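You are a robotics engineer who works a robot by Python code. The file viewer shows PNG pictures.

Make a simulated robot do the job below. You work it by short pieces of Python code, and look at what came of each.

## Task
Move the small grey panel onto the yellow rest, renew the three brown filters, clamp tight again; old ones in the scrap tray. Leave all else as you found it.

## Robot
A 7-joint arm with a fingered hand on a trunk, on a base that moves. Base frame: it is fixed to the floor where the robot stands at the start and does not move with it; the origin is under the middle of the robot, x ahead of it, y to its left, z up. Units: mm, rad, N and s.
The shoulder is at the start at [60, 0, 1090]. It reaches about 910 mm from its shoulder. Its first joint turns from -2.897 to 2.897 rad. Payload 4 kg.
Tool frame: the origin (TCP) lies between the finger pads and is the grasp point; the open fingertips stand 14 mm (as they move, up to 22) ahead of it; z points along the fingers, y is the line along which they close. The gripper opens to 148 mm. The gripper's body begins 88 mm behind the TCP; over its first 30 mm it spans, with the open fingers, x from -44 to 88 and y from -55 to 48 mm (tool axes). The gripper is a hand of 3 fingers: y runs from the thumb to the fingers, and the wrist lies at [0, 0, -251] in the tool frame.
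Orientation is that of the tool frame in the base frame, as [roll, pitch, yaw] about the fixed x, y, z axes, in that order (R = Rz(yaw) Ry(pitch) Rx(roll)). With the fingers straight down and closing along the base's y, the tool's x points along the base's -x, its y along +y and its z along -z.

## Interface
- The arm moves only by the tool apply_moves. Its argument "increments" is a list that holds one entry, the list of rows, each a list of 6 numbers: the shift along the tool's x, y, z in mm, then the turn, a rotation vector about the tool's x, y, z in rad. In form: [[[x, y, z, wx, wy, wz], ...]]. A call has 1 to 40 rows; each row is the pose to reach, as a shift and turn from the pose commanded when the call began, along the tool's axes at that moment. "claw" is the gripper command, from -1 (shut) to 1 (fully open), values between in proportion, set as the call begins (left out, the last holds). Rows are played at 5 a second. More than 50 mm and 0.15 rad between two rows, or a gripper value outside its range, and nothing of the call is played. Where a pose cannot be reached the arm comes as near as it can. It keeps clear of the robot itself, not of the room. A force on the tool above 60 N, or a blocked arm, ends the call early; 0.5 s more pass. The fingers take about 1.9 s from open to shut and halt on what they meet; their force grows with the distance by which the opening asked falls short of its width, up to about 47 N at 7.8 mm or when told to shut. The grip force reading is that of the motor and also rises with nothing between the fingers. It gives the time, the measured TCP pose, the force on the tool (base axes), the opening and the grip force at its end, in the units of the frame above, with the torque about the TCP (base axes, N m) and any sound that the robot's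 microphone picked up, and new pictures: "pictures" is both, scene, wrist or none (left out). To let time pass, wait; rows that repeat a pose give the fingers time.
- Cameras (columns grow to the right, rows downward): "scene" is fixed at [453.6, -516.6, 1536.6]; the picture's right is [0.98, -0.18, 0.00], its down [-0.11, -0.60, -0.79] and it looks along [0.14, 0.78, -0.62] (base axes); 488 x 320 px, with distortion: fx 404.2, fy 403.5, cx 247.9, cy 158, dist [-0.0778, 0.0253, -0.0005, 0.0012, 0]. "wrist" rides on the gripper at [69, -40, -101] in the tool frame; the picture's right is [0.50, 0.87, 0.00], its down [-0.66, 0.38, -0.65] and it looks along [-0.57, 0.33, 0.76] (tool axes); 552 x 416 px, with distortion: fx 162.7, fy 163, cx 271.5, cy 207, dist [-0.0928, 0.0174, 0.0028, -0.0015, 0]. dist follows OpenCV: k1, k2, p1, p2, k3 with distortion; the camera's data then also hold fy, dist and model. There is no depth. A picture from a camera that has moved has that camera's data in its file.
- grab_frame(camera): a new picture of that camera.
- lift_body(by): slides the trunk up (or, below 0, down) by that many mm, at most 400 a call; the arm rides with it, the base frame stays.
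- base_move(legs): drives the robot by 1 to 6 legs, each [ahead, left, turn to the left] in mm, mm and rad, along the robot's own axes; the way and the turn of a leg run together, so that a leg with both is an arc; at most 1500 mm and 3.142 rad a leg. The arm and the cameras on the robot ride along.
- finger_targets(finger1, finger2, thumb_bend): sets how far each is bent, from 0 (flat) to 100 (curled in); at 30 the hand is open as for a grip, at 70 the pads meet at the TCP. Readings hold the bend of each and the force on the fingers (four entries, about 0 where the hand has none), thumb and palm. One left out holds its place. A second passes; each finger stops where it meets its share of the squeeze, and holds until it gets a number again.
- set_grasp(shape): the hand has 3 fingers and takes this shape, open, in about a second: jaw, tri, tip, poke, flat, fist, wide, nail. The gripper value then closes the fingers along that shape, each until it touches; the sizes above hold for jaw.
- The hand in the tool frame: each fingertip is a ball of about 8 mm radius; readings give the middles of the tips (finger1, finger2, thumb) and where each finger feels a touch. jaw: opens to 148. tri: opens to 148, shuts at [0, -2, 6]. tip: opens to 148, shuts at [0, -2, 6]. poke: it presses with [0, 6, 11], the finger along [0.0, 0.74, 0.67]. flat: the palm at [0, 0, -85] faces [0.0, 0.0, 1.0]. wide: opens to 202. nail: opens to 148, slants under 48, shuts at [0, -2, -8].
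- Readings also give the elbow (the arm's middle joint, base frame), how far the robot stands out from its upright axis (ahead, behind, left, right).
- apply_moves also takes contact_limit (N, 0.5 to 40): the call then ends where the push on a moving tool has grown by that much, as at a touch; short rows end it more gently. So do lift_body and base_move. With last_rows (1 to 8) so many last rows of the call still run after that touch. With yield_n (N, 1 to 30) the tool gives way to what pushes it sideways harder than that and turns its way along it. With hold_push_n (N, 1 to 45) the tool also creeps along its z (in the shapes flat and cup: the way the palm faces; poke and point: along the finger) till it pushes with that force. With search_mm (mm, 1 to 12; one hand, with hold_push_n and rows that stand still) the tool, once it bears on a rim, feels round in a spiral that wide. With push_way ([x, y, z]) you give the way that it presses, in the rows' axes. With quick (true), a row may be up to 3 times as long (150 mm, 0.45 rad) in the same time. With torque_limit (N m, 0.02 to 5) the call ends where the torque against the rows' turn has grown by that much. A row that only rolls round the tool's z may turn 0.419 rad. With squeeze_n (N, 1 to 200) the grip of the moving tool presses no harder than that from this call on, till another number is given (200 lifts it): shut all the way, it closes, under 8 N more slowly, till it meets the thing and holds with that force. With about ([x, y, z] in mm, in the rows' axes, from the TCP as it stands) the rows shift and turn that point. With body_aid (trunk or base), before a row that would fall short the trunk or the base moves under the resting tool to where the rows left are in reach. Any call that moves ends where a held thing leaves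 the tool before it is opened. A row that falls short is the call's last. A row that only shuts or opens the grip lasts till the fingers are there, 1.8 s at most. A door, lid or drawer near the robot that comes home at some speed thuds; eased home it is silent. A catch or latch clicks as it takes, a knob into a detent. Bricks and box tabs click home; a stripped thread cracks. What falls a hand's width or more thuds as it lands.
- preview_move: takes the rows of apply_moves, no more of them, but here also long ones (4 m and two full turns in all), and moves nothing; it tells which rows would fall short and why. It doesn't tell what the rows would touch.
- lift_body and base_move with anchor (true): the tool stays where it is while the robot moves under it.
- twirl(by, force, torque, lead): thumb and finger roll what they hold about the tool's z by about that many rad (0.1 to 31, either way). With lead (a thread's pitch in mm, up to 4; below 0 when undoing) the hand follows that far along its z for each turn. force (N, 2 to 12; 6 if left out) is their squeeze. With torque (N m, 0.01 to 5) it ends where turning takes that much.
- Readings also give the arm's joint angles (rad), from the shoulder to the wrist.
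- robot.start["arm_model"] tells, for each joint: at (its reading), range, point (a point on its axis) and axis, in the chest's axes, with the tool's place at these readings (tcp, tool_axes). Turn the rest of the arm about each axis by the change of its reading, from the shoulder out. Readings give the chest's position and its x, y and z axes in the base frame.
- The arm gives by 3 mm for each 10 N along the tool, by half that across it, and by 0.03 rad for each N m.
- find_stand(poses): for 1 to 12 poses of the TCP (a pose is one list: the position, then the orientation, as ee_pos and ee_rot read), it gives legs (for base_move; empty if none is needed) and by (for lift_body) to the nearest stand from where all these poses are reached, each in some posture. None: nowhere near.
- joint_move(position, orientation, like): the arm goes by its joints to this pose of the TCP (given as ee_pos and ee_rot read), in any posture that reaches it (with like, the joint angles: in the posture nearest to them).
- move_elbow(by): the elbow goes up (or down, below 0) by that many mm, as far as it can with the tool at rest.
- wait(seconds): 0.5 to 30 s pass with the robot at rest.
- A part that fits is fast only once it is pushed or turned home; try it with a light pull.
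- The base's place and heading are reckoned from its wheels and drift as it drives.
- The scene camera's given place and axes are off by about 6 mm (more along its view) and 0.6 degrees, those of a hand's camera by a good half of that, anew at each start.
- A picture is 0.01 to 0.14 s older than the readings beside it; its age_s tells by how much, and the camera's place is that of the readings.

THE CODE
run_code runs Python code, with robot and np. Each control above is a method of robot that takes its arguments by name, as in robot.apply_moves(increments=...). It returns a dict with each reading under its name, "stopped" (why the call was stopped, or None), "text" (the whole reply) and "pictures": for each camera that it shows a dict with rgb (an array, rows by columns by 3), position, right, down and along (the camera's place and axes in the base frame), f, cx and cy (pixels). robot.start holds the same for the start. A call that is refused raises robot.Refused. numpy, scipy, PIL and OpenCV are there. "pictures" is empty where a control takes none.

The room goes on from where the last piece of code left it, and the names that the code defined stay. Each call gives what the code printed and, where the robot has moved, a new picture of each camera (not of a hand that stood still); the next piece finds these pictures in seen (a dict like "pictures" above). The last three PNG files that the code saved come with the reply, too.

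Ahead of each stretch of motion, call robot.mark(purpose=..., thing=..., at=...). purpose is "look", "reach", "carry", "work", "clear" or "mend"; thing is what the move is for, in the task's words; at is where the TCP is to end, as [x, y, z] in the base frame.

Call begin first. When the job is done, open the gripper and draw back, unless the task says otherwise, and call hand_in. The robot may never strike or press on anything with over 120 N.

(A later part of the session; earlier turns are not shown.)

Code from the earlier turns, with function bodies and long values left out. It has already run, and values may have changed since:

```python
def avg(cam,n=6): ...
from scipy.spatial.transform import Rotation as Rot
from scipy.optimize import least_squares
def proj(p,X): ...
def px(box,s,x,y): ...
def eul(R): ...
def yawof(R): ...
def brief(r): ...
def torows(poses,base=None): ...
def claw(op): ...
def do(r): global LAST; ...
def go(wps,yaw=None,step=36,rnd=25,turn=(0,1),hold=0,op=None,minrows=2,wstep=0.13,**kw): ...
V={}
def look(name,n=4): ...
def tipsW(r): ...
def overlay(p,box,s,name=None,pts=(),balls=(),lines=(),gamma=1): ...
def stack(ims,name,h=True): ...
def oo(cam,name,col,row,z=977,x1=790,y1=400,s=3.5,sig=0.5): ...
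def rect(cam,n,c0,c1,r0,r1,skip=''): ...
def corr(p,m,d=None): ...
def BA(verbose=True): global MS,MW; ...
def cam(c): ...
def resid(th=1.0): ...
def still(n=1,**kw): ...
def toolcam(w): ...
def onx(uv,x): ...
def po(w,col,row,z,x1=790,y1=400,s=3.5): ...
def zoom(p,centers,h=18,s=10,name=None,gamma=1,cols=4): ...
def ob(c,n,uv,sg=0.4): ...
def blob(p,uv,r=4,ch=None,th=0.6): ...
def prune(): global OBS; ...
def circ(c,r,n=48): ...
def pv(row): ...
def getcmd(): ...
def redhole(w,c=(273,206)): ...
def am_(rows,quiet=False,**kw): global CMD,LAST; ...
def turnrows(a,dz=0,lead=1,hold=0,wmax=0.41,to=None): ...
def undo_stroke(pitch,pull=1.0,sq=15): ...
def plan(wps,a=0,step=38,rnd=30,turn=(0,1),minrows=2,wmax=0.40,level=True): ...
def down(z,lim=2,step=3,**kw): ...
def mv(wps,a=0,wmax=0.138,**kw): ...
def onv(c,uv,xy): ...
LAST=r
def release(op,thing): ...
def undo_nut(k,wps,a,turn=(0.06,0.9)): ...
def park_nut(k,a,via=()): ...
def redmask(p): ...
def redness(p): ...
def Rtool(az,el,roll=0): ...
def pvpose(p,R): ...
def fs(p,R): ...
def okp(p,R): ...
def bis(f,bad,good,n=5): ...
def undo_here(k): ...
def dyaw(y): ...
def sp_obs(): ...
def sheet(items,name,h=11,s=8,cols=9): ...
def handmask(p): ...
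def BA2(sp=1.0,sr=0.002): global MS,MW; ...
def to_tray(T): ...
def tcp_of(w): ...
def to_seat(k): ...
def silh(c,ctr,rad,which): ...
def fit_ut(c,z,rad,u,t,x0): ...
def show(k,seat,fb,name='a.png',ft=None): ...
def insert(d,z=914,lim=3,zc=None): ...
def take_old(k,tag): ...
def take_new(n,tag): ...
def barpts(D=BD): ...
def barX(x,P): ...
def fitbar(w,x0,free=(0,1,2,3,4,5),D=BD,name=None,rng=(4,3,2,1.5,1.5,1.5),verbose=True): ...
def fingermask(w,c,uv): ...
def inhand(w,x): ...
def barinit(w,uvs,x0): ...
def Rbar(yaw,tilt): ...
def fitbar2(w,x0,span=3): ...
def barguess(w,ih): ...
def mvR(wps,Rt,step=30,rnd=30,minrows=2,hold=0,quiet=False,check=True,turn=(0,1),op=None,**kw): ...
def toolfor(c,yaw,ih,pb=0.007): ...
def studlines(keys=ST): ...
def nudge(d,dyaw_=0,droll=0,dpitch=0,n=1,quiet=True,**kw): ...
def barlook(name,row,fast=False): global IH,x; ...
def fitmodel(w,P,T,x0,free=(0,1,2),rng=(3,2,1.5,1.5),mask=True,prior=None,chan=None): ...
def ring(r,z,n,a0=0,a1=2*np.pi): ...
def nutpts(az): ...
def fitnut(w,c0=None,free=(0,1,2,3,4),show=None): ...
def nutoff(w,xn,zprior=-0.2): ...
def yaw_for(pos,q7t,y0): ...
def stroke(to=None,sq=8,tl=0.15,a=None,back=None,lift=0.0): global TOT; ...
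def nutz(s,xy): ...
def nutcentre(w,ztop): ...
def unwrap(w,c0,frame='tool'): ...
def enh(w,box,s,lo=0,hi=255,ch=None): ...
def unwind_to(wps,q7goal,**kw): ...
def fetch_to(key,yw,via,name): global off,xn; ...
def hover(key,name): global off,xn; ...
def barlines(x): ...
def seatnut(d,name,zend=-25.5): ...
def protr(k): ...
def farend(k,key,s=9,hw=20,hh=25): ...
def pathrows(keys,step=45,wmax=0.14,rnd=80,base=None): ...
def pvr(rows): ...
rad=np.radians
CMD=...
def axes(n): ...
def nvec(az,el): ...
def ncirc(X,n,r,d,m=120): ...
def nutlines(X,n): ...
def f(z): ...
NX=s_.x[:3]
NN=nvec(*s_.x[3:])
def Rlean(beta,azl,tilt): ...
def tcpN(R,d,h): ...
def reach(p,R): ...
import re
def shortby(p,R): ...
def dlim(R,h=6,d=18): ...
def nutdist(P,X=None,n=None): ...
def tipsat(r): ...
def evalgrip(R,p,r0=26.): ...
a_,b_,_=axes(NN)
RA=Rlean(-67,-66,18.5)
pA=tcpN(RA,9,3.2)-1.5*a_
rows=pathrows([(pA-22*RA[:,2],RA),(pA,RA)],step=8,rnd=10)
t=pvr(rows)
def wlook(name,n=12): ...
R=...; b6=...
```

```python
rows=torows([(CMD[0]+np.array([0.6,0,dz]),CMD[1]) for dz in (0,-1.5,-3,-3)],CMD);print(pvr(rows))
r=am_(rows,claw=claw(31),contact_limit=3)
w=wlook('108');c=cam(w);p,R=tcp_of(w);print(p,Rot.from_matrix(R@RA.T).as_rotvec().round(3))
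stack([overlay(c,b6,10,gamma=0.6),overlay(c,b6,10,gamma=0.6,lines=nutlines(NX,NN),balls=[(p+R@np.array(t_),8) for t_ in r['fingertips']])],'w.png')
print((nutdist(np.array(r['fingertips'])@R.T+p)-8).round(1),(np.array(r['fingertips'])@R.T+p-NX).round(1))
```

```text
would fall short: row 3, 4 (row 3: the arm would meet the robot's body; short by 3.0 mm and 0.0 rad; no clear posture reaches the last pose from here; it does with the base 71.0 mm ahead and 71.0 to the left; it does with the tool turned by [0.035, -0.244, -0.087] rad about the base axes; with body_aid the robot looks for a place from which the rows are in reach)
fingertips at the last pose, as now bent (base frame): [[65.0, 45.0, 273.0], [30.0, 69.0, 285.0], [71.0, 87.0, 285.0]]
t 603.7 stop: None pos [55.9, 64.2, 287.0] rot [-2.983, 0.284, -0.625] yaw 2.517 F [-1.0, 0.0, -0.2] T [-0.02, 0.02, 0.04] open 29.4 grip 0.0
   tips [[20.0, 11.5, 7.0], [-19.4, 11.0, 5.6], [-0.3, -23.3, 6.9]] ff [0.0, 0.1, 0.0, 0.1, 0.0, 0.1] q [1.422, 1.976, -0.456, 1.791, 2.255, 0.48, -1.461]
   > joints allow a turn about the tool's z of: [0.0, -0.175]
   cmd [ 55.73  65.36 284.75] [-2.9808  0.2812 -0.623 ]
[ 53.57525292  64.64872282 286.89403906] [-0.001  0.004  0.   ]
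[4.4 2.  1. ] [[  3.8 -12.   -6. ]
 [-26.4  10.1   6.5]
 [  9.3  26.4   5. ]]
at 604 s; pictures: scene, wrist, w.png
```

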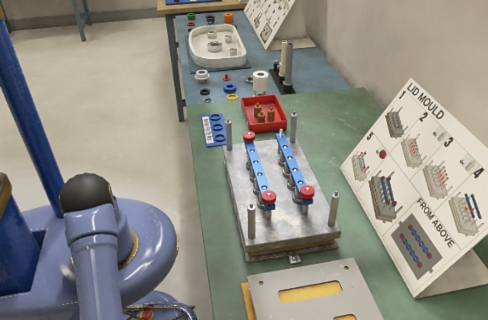

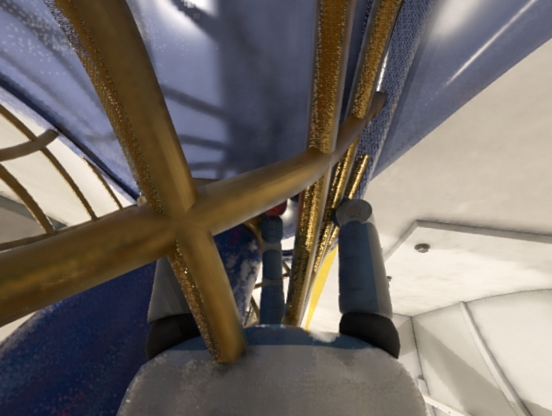

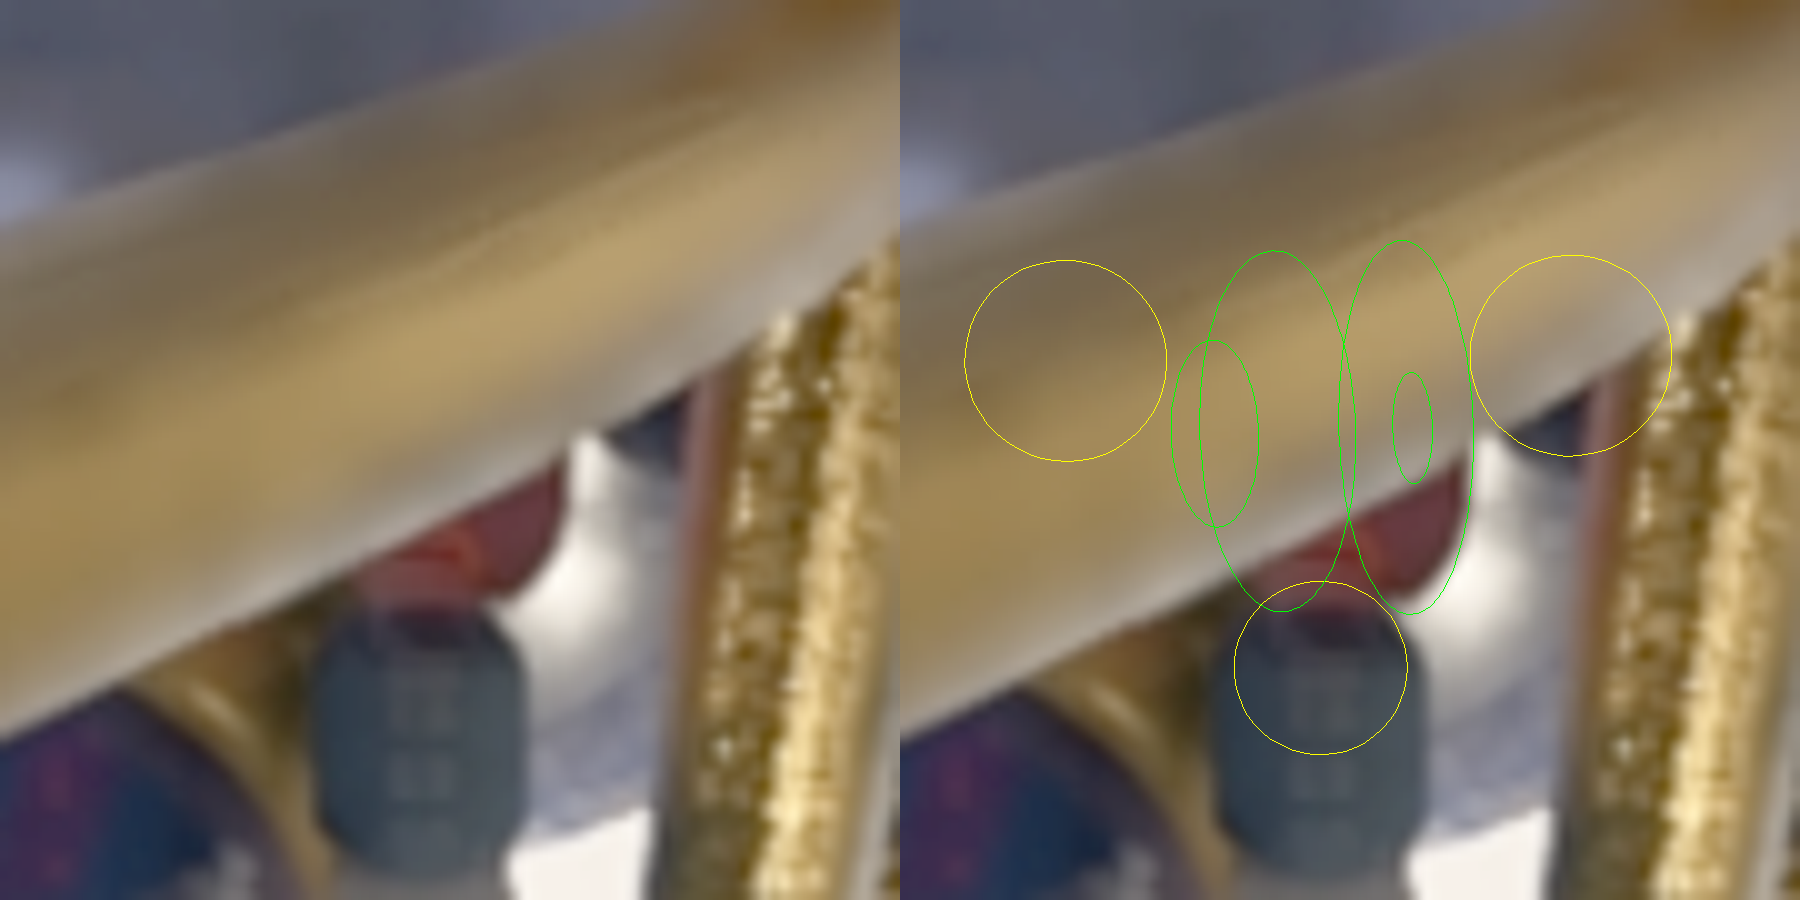

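```python
r=am_([[0]*6]*3,claw=claw(11),squeeze_n=5)
w=wlook('109');c=cam(w);p,R=tcp_of(w);print(p)
stack([overlay(c,b6,10,gamma=0.6),overlay(c,b6,10,gamma=0.6,lines=nutlines(NX,NN),balls=[(p+R@np.array(t_),8) for t_ in r['fingertips']])],'w.png')
print((nutdist(np.array(r['fingertips'])@R.T+p)-8).round(1),(np.array(r['fingertips'])@R.T+p-NX).round(1))
```

```text
t 605.0 stop: None pos [55.8, 64.2, 287.3] rot [-2.985, 0.284, -0.625] yaw 2.517 F [-0.8, -0.4, 1.1] T [0.04, 0.02, -0.01] open 17.6 grip 3.9
   tips [[14.1, 8.0, 5.9], [-14.8, 9.5, 6.3], [-0.1, -15.9, 5.8]] ff [2.1, 3.4, 0.0, 0.0, 3.5, 0.2] q [1.422, 1.974, -0.457, 1.791, 2.255, 0.48, -1.459]
   > mean force: [-0.03, 0.44, 0.83]
   > touch: [[10.4, 3.0, 4.3], [-10.3, 6.7, 9.0], [1.5, -11.4, 7.4]]
   > joints allow a turn about the tool's z of: [0.0, 0.0]
   cmd [ 55.73  65.36 284.75] [-2.9808  0.2812 -0.623 ]
[ 53.53456283  64.67378593 287.25057102]
[-1.6 -2.6 -5.9] [[  1.4  -6.2  -2.4]
 [-22.1   8.9   5.1]
 [  5.   20.2   5.3]]
at 605 s; pictures: scene, wrist, w.png
```

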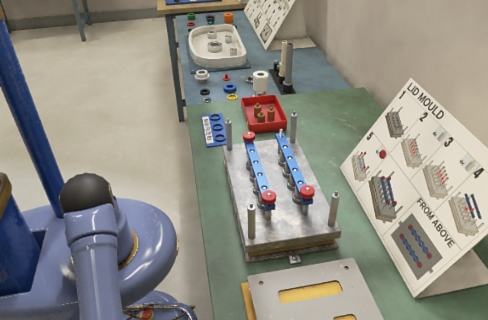

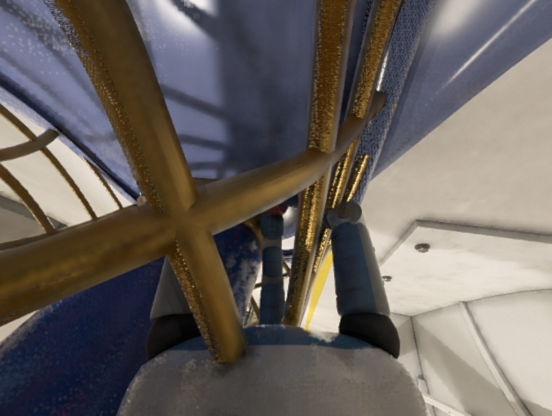

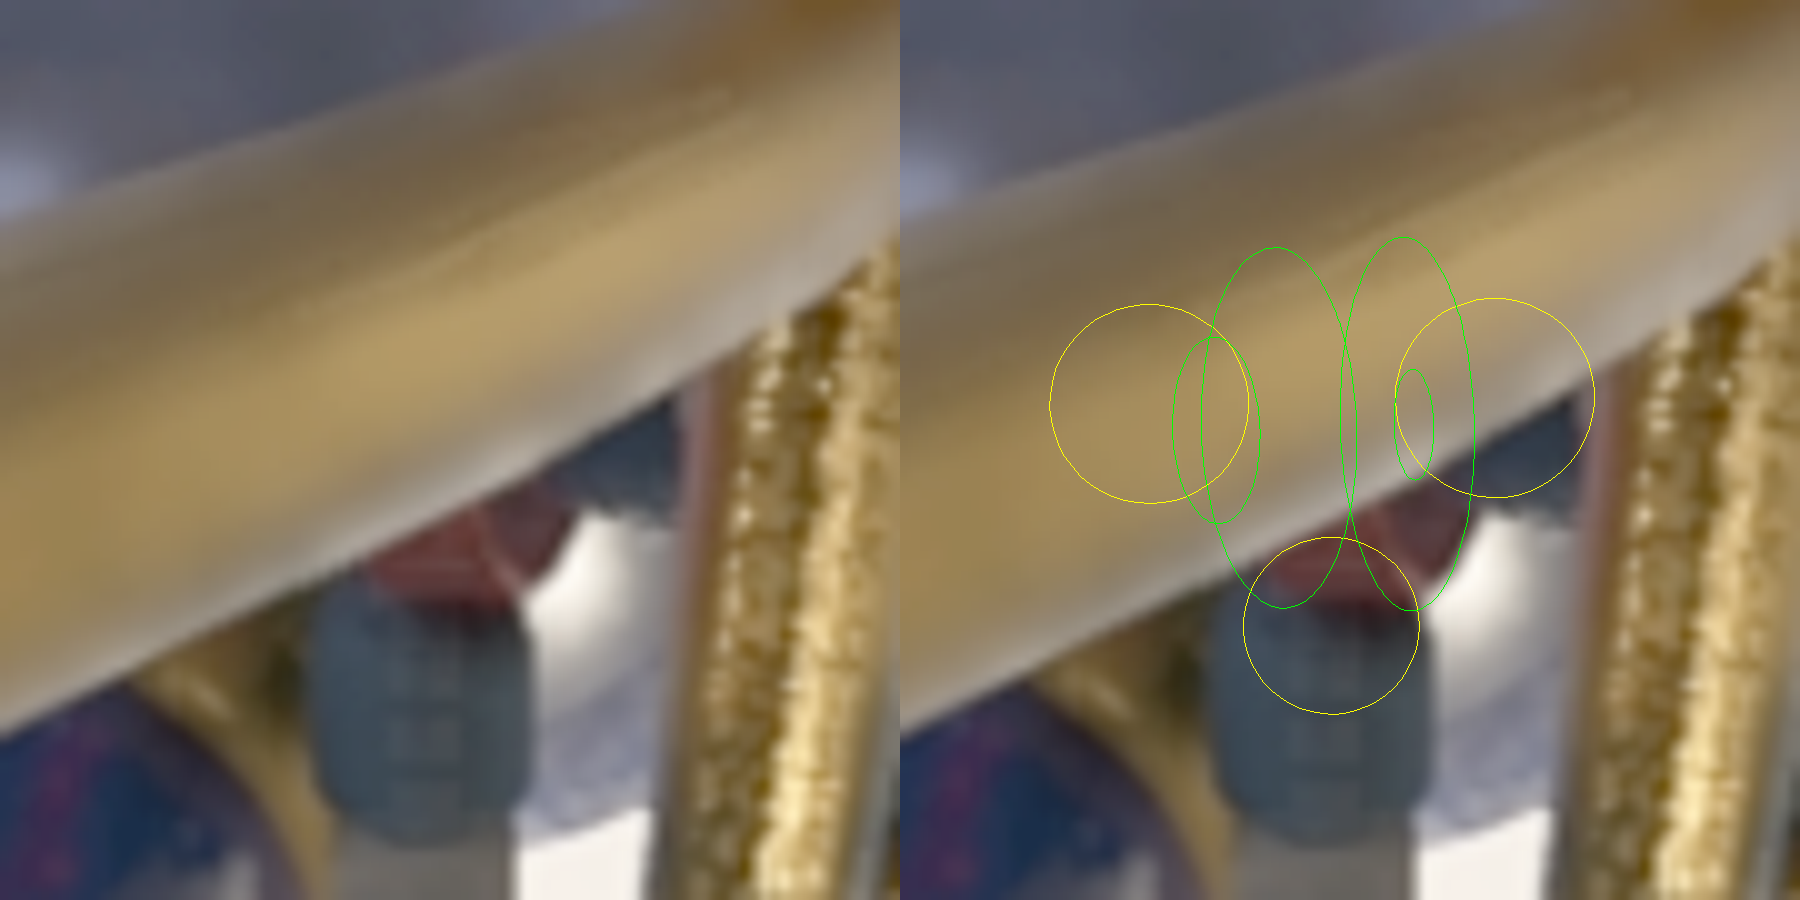

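```python
p0=CMD[0].copy()
r=am_(pathrows([(p0+[1,-3,10],RA),(p0+[22,-26,22],RA)],step=9,rnd=6))
w=wlook('110');c=cam(w);p,R=tcp_of(w);print(p)
stack([overlay(c,b6,10,gamma=0.6),overlay(c,(0,0,552,416),1.6,gamma=0.7)],'w.png')
```

```text
t 606.9 stop: None pos [77.9, 39.8, 309.0] rot [-2.985, 0.284, -0.625] yaw 2.517 F [-0.5, -0.4, 0.1] T [0.03, -0.02, -0.03] open 16.7 grip 3.3
   tips [[15.0, 8.6, 6.0], [-14.1, 7.6, 5.9], [-0.1, -14.9, 6.2]] ff [3.2, 1.6, 0.0, 0.1, 2.4, 0.1] q [1.408, 1.859, -0.412, 1.852, 2.208, 0.412, -1.438]
   > touch: [[10.0, 4.2, 7.2], [-7.9, 5.4, 8.1], [3.2, -10.1, 6.9]]
   > joints allow a turn about the tool's z of: [3.84, -1.92]
   cmd [ 77.73  39.36 306.75] [-2.9808  0.2812 -0.623 ]
[ 78.00277867  38.38916547 309.33681485]
at 607 s; pictures: scene, wrist, w.png
```

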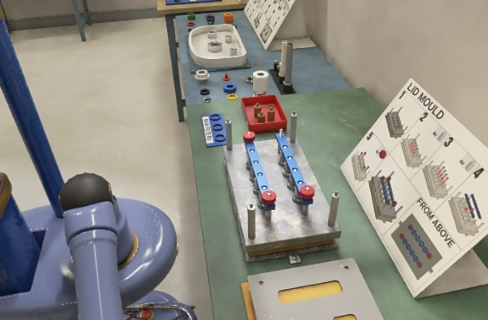

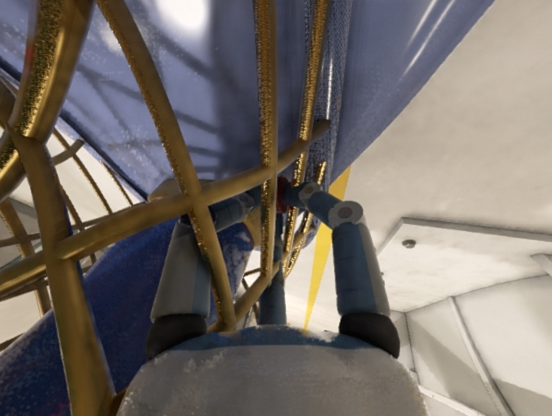

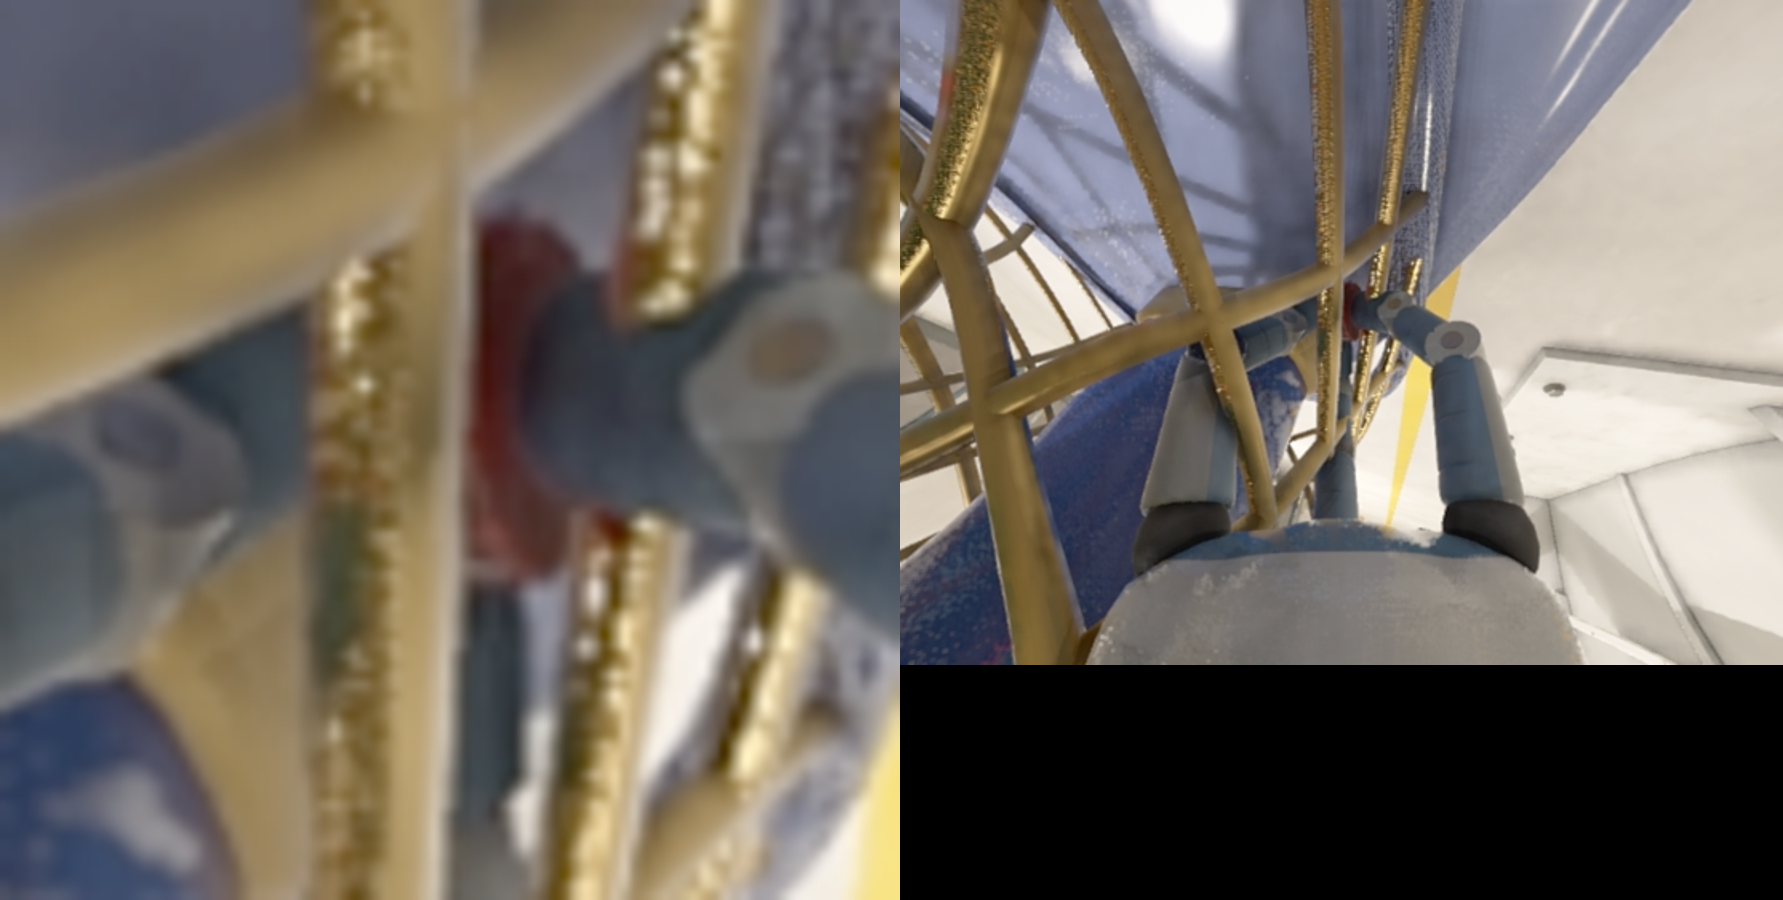

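```python
for hb in (-10,-30,-50):
    for tl in (10,25,35):
        RB=Rlean(hb+180,hb,tl)
        rows=pathrows([((120,62,305),RB),((120,62,292),RB)],step=12,rnd=5);print(hb,tl,len(rows),pvr(rows)[:230].replace('\n',' | '))
for pos in [(135,55),(140,65),(150,50)]:
    for tl in (0,4):
        RB=Rlean(-30+180,-30,tl)
        rows=pathrows([((120,62,305),Rlean(150,-30,20)),((*pos,300),RB),((*pos,282),RB)],step=12,rnd=5);print(pos,tl,len(rows),pvr(rows)[:230].replace('\n',' | '))
```

```text
-10 10 40 every row is in reach | fingertips at the last pose, as now bent (base frame): [[102.0, 65.0, 291.0], [129.0, 74.0, 287.0], [124.0, 48.0, 287.0]]
-10 25 40 every row is in reach | fingertips at the last pose, as now bent (base frame): [[102.0, 65.0, 296.0], [127.0, 75.0, 285.0], [122.0, 48.0, 286.0]]
-10 35 40 would fall short: row 21, 22, 23 (row 21: joint 2, 5 at its end (1 is at the shoulder); short by 3.0 mm and 0.07 rad; another posture of the arm reaches the last pose; with body_aid the robot looks for a place from which the rows 
-30 10 40 every row is in reach | fingertips at the last pose, as now bent (base frame): [[104.0, 71.0, 291.0], [133.0, 70.0, 287.0], [119.0, 47.0, 287.0]]
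-30 25 40 every row is in reach | fingertips at the last pose, as now bent (base frame): [[104.0, 71.0, 296.0], [131.0, 71.0, 285.0], [117.0, 48.0, 286.0]]
-30 35 40 every row is in reach | fingertips at the last pose, as now bent (base frame): [[105.0, 71.0, 299.0], [130.0, 72.0, 285.0], [116.0, 49.0, 285.0]]
-50 10 40 every row is in reach | fingertips at the last pose, as now bent (base frame): [[109.0, 76.0, 291.0], [135.0, 65.0, 287.0], [114.0, 49.0, 287.0]]
-50 25 40 every row is in reach | fingertips at the last pose, as now bent (base frame): [[109.0, 76.0, 296.0], [134.0, 67.0, 285.0], [113.0, 50.0, 286.0]]
-50 35 40 every row is in reach | fingertips at the last pose, as now bent (base frame): [[109.0, 76.0, 299.0], [133.0, 68.0, 285.0], [112.0, 51.0, 285.0]]
(135, 55) 0 40 every row is in reach | fingertips at the last pose, as now bent (base frame): [[120.0, 64.0, 278.0], [149.0, 63.0, 278.0], [135.0, 40.0, 278.0]]
(135, 55) 4 40 every row is in reach | fingertips at the last pose, as now bent (base frame): [[120.0, 64.0, 279.0], [149.0, 63.0, 278.0], [135.0, 40.0, 278.0]]
(140, 65) 0 40 every row is in reach | fingertips at the last pose, as now bent (base frame): [[125.0, 74.0, 278.0], [154.0, 73.0, 278.0], [140.0, 50.0, 278.0]]
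(140, 65) 4 40 every row is in reach | fingertips at the last pose, as now bent (base frame): [[125.0, 74.0, 279.0], [154.0, 73.0, 278.0], [140.0, 50.0, 278.0]]
(150, 50) 0 40 every row is in reach | fingertips at the last pose, as now bent (base frame): [[135.0, 59.0, 278.0], [164.0, 58.0, 278.0], [150.0, 35.0, 278.0]]
(150, 50) 4 40 every row is in reach | fingertips at the last pose, as now bent (base frame): [[135.0, 59.0, 279.0], [164.0, 58.0, 278.0], [150.0, 35.0, 278.0]]
at 607 s; pictures: scene, wrist
```

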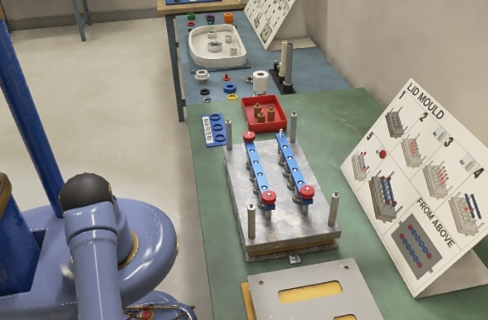

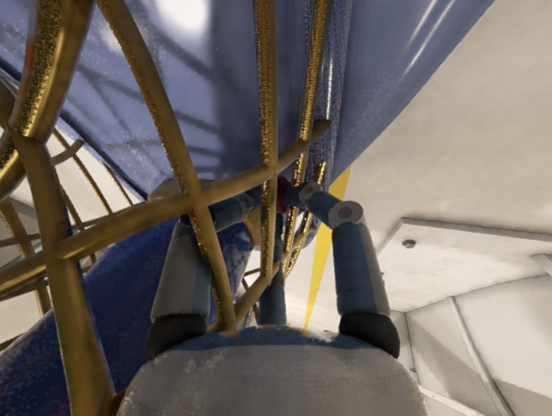

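```python
RB=Rlean(150,-30,22)
rows=pathrows([((122,64,302),RB)],step=12);t=pvr(rows);print(len(rows),t)
if t.startswith('every row'):
    r=am_(rows)
    w=wlook('111');c=cam(w);p,R=tcp_of(w);print(p)
    stack([overlay(c,b6,10,gamma=0.6),overlay(c,(0,0,552,416),1.6,gamma=0.7)],'w.png')
```

```text
21 every row is in reach
fingertips at the last pose, as now bent (base frame): [[106.0, 73.0, 305.0], [134.0, 73.0, 296.0], [120.0, 50.0, 296.0]]
t 611.5 stop: None pos [122.1, 63.2, 304.1] rot [2.944, -0.331, -3.104] yaw 0.038 F [0.2, 0.1, -0.9] T [0.02, -0.03, -0.01] open 16.1 grip 3.9
   tips [[14.6, 7.5, 5.0], [-13.3, 8.2, 6.3], [-0.1, -14.9, 6.2]] ff [3.6, 1.3, 0.0, 0.0, 2.7, 0.1] q [0.988, 1.939, -0.281, 1.953, 2.864, 0.417, 0.869]
   > touch: [[11.3, 3.6, 7.8], [-7.0, 6.0, 8.4], [2.6, -11.5, 5.9]]
   > joints allow a turn about the tool's z of: [2.094, -4.538]
   cmd [122.  64. 302.] [ 2.9423 -0.3304 -3.1083]
[121.78046179  63.56697903 305.36712101]
at 611 s; pictures: scene, wrist, w.png
```

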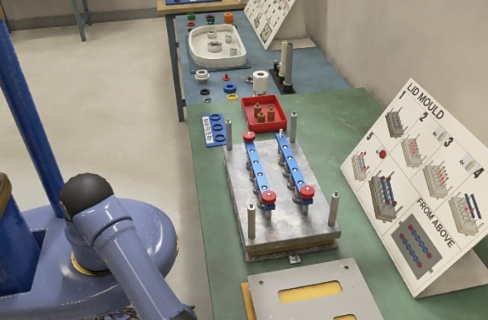

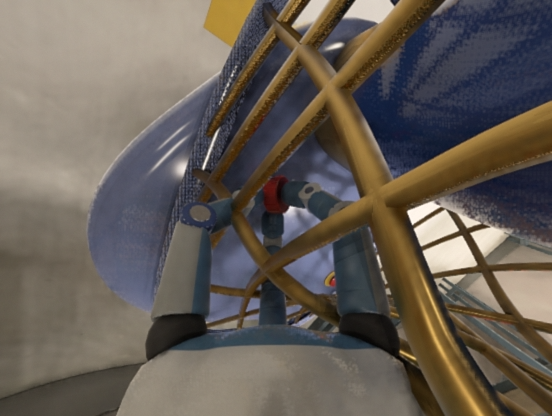

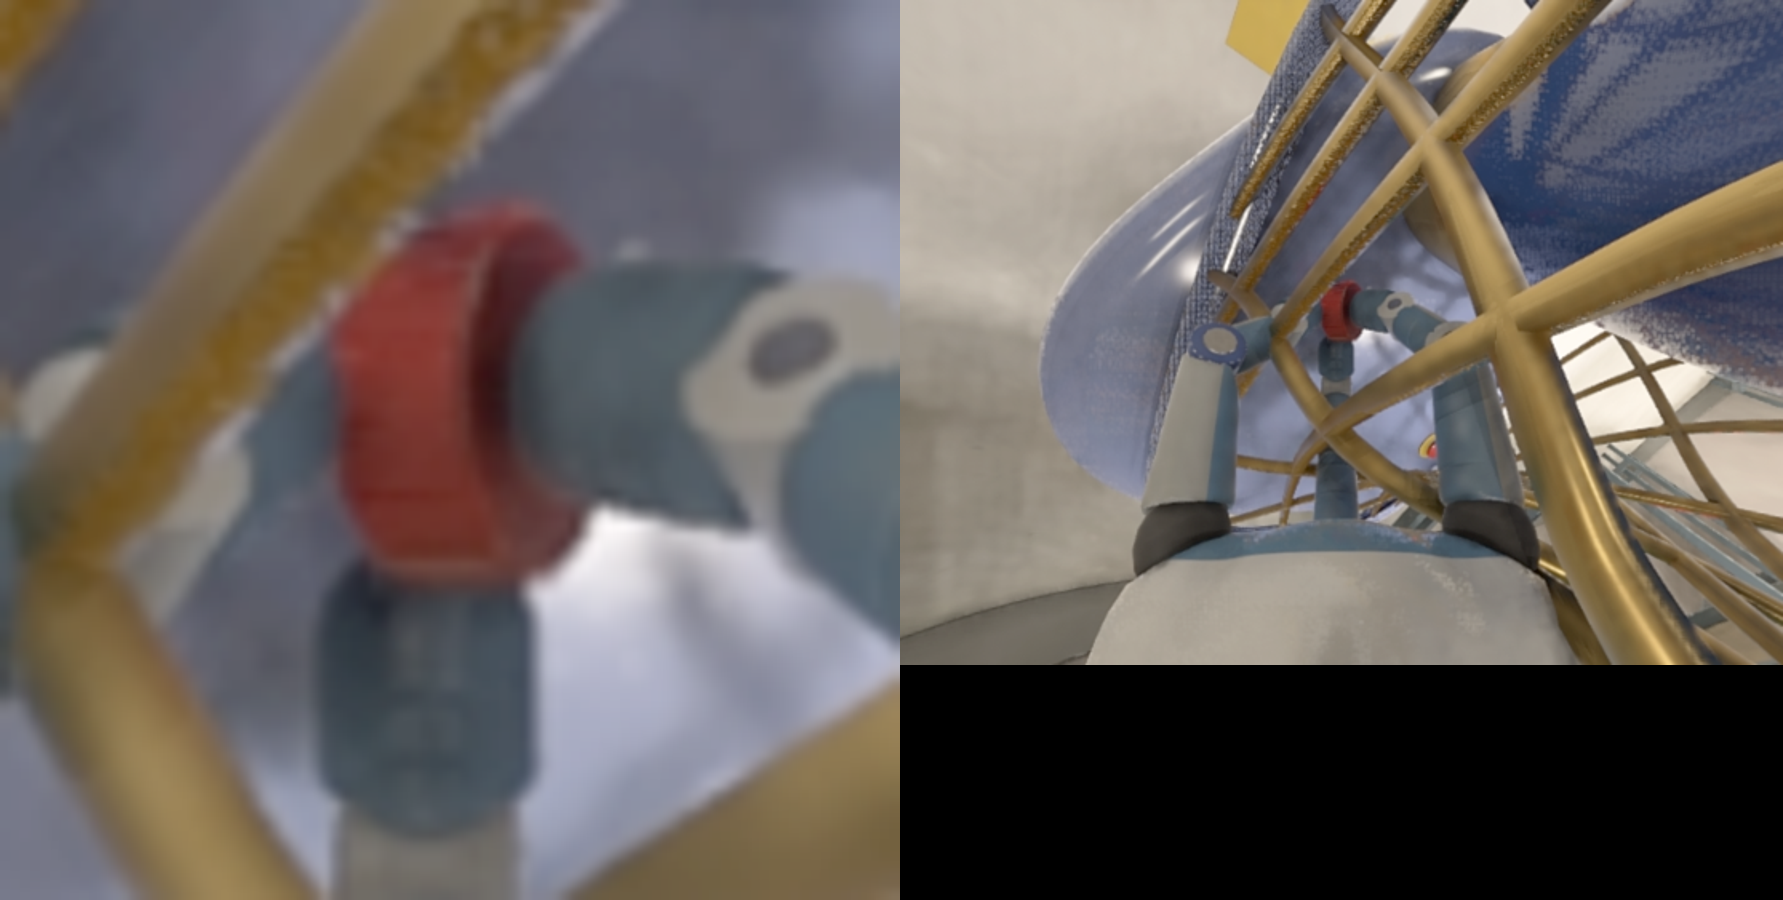

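```python
c=cam(V['111'][0]);p,R=tcp_of(V['111'][0])
F=[px(b6,10,*q) for q in [(497,245),(474,320),(468,400),(474,480),(492,545),(560,222),(583,262),(587,520),(565,562)]]
B=[px(b6,10,*q) for q in [(345,305),(333,380),(337,470),(350,535),(375,572),(440,218)]]
def f(z):
    X=z[:3];n=nvec(z[3],z[4])
    C=proj(c,ncirc(X,n,15.0,0,800));C2=proj(c,ncirc(X,n,15.2,12,800))
    tip=p+R@np.array([14.6,7.7,5.5])
    return np.r_[[np.linalg.norm(C-q,axis=1).min() for q in np.array(F)],[np.linalg.norm(C2-q,axis=1).min() for q in np.array(B)],0.3*((tip-X)@n-6.5)]
best=None
for el0 in (10,25,40):
    for az0 in (135,150,165):
        s_=least_squares(f,np.r_[p+R@[8.9,5.1,8],rad(az0),rad(el0)],x_scale=[1,1,1,.03,.03],diff_step=1e-3)
        if best is None or s_.cost<best.cost: best=s_
NX2=best.x[:3];NN2=nvec(*best.x[3:]);print(NX2.round(1),np.degrees(best.x[3:]).round(1),np.sqrt(np.mean(best.fun**2)),'in tool',(R.T@(NX2-p)).round(1),(R.T@NN2).round(2))
print('lowest',min(L_[:,2].min() for L_ in nutlines(NX2,NN2)),'tips',(np.array(LAST['fingertips'])@R.T+p).round(1))
overlay(c,b6,10,'w.png',gamma=0.6,lines=nutlines(NX2,NN2))
```

```text
[109.3  70.4 302.1] [131.   43.3] 0.4484210640874653 in tool [10.5  5.7  8.4] [ 0.65  0.66 -0.38]
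lowest 283.18066762168394 tips [[106.6  71.3 306.9]
 [132.5  73.3 296.7]
 [119.4  50.1 296.8]]
at 611 s; pictures: w.png
```

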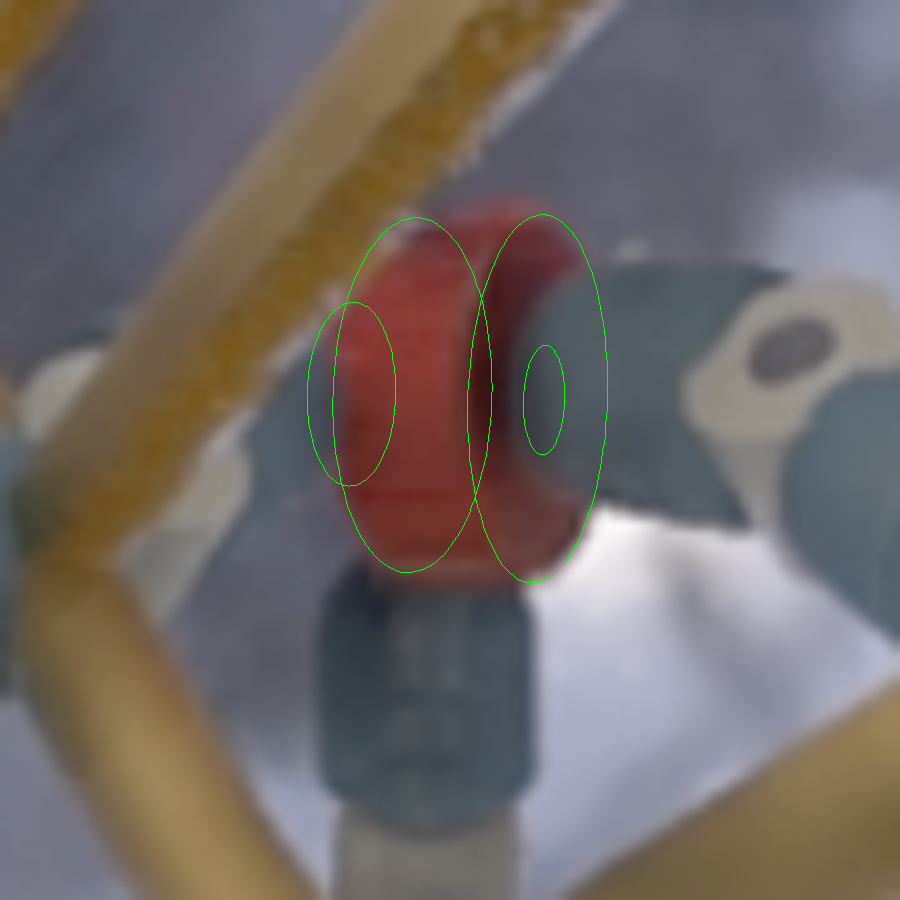

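```python
p,R=tcp_of(V['111'][0]);Xt=R.T@(NX2-p);Nt=R.T@NN2;tt=np.array([[14.6,7.7,5.5],[-13.6,8,6.1],[-0.1,-14.9,6.2]])
for azr in (-49,-40,-30):
  for da in (16,20,24):
    ax=np.array([-np.sin(rad(azr)),np.cos(rad(azr)),0]);RC=Rot.from_rotvec(ax*rad(da)).as_matrix()@CMD[1]
    X=RC@Xt;n=RC@Nt;L_=nutlines(X,n);low=[l[:,2].min() for l in L_[2:]];tb=(tt@RC.T)[:,2]-8;tb2=(tipsat(29)@RC.T)[:,2]-8
    zc=263.8-2.3-min(low)
    t=pvr(pathrows([((122,64,300),RC),((122,64,zc),RC)],step=10,rnd=3))
    print(azr,da,'axis tilt %.0f'%np.degrees(np.arccos(n[2])),'disc,hub',np.round(low,1),'tips',tb.round(1),'open',tb2.round(1),'zc %.1f'%zc,t[:120].split('\n')[0])
```

```text
-49 16 axis tilt 31 disc,hub [-17.1 -19.1] tips [ -2.5 -16.3 -18.6] open [  4.7 -19.2 -23.7] zc 280.6 every row is in reach
-49 20 axis tilt 27 disc,hub [-15.6 -18.2] tips [ -1.4 -16.1 -19. ] open [  6.4 -19.2 -24.7] zc 279.7 every row is in reach
-49 24 axis tilt 23 disc,hub [-14.  -17.3] tips [ -0.4 -15.9 -19.3] open [  8.  -19.  -25.7] zc 278.8 would fall short: row 27 (row 27: the arm would meet the robot's body; short by 3.0 mm and 0.0 rad; no clear posture rea
-40 16 axis tilt 31 disc,hub [-17.  -18.9] tips [ -2.3 -16.9 -18.1] open [  5.  -20.4 -22.8] zc 280.4 every row is in reach
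-40 20 axis tilt 27 disc,hub [-15.5 -18. ] tips [ -1.2 -16.9 -18.4] open [  6.8 -20.6 -23.6] zc 279.5 every row is in reach
-40 24 axis tilt 23 disc,hub [-13.9 -17.1] tips [ -0.1 -16.8 -18.6] open [  8.5 -20.8 -24.3] zc 278.6 every row is in reach
-30 16 axis tilt 32 disc,hub [-17.  -18.8] tips [ -2.2 -17.6 -17.5] open [  5.1 -21.7 -21.7] zc 280.3 every row is in reach
-30 20 axis tilt 28 disc,hub [-15.6 -17.9] tips [ -1.1 -17.7 -17.7] open [  6.9 -22.2 -22.2] zc 279.4 every row is in reach
-30 24 axis tilt 25 disc,hub [-14.1 -16.9] tips [  0.  -17.8 -17.7] open [  8.7 -22.6 -22.6] zc 278.4 every row is in reach
at 611 s; pictures: scene, wrist
```

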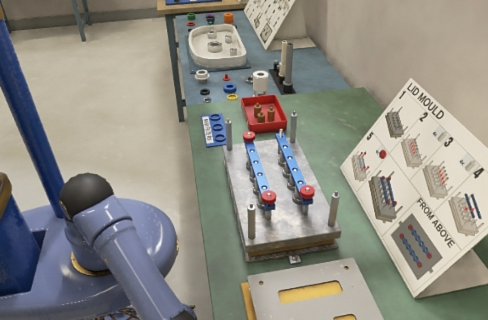

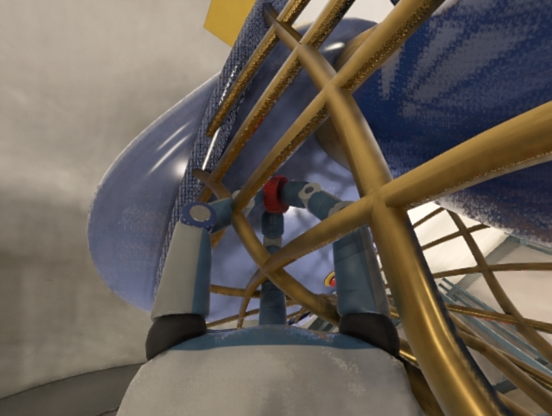

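```python
ax=np.array([-np.sin(rad(-33)),np.cos(rad(-33)),0]);RC=Rot.from_rotvec(ax*rad(22)).as_matrix()@CMD[1]
rows=pathrows([((130,64,292),RC)],step=10);t=pvr(rows);print(len(rows),t)
if t.startswith('every row'):
    r=am_(rows,True)
    rows=torows([((130,64,z),RC) for z in (289,286,283.5,281.5,280,278.8)],CMD);print(pvr(rows))
    r=am_(rows,contact_limit=1.5)
    w=wlook('112');c=cam(w);p,R=tcp_of(w);print(p,(np.array(r['fingertips'])@R.T+p).round(1))
    stack([overlay(c,b6,10,gamma=0.6,lines=nutlines(p+R@Xt,R@Nt)),overlay(c,(0,0,552,416),1.6,gamma=0.7)],'w.png')
```

```text
4 every row is in reach
fingertips at the last pose, as now bent (base frame): [[116.0, 71.0, 302.0], [138.0, 75.0, 285.0], [125.0, 52.0, 284.0]]
t 612.7 None pos [129.6, 63.9, 294.7] cmd [130.  64. 292.] yaw 0.16 F [-0.4, 0.4, -0.4] Tz -0.01 op 17.2 g 3.3 q7 1.094 []
every row is in reach
fingertips at the last pose, as now bent (base frame): [[117.0, 71.0, 289.0], [138.0, 75.0, 272.0], [125.0, 52.0, 271.0]]
t 614.0 stop: None pos [130.1, 63.8, 284.7] rot [2.671, -0.629, -2.984] yaw 0.158 F [-0.6, 0.5, 0.1] T [0.03, -0.01, 0.01] open 17.2 grip 3.7
   tips [[14.7, 8.3, 5.3], [-13.3, 8.2, 6.3], [-0.1, -14.9, 6.2]] ff [3.5, 1.2, 0.0, 0.0, 2.7, 0.0] q [1.035, 1.99, -0.145, 1.583, 2.519, -0.321, 1.211]
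   > touch: [[11.6, 3.8, 6.7], [-7.7, 5.8, 8.1], [3.9, -10.9, 5.9]]
   > joints allow a turn about the tool's z of: [0.175, 0.0]
   cmd [130.   64.  278.8] [ 2.6732 -0.6328 -2.9816]
[129.94143297  65.27347074 282.72603176] [[116.1  73.  290.6]
 [137.9  76.8 273.4]
 [124.5  53.8 272.7]]
at 614 s; pictures: scene, wrist, w.png
```

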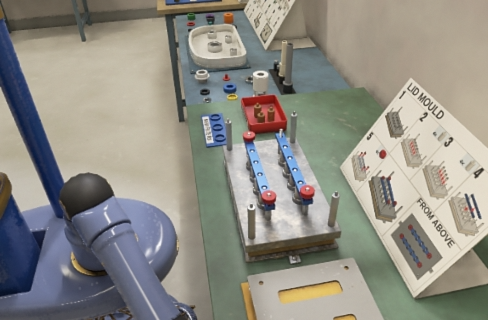

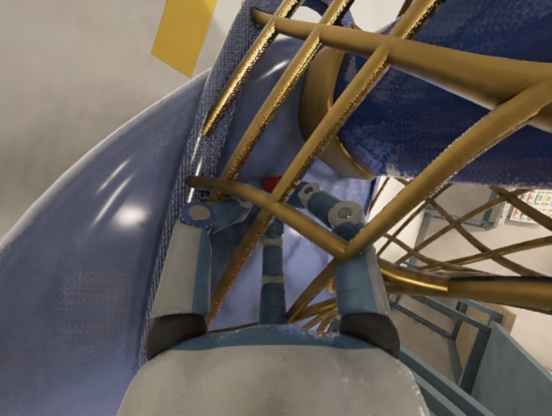

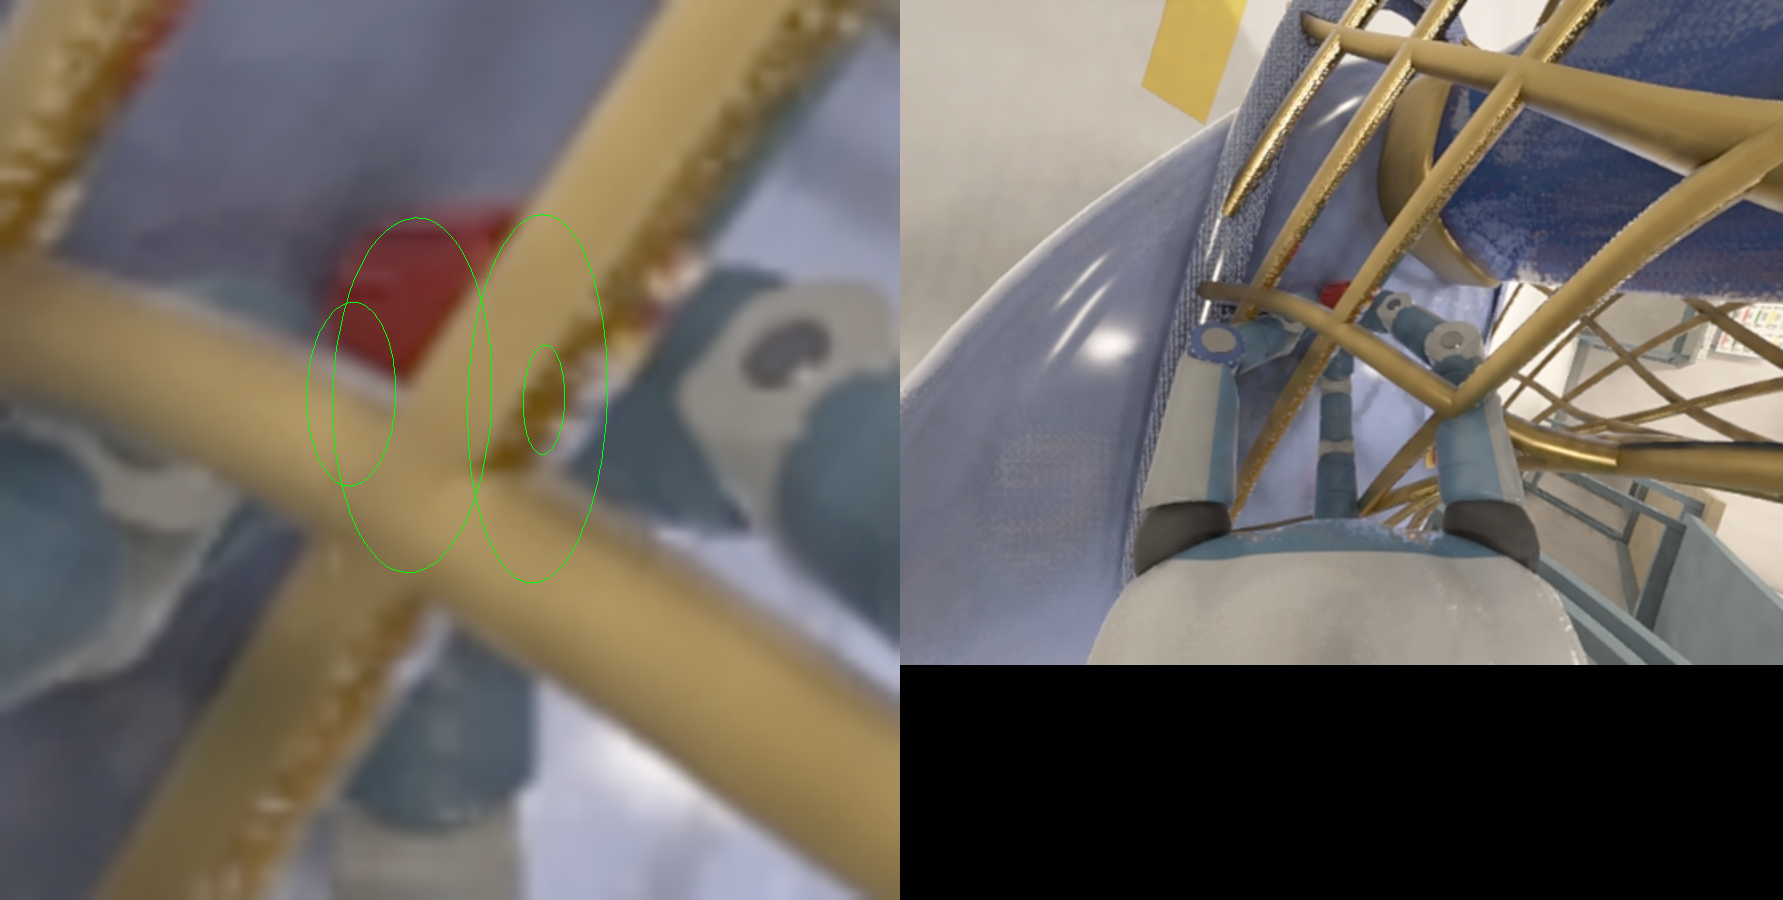

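```python
rows=torows([((130,64,z),RC) for z in (282.5,285,285.5)],CMD)
r=am_(rows,claw=claw(43))
w=wlook('113');c=cam(w);p,R=tcp_of(w);print(p,(np.array(r['fingertips'])@R.T+p).round(1))
Xf=np.array([125,68,281.8])
stack([overlay(c,(225,145,325,245),9,gamma=0.6,lines=nutlines(Xf,np.array([0.001,0,1.]))),overlay(c,(0,0,552,416),1.6,gamma=0.7)],'w.png')
```

```text
t 615.2 stop: None pos [130.4, 62.7, 290.0] rot [2.673, -0.625, -2.984] yaw 0.158 F [-0.3, -0.2, -0.3] T [0.02, -0.01, -0.02] open 43.2 grip 0.2
   tips [[24.9, 14.1, 5.3], [-24.6, 14.2, 5.9], [0.0, -28.8, 6.7]] ff [0.1, 0.1, 0.1, 0.0, 0.0, 0.0] q [1.051, 1.967, -0.134, 1.616, 2.436, -0.321, 1.281]
   > joints allow a turn about the tool's z of: [0.175, 0.0]
   cmd [130.   64.  285.5] [ 2.6732 -0.6328 -2.9816]
[129.76297706  65.32101833 289.36757408] [[108.5  77.1 305.3]
 [147.8  83.7 275.9]
 [122.3  41.2 274. ]]
at 615 s; pictures: scene, wrist, w.png
```

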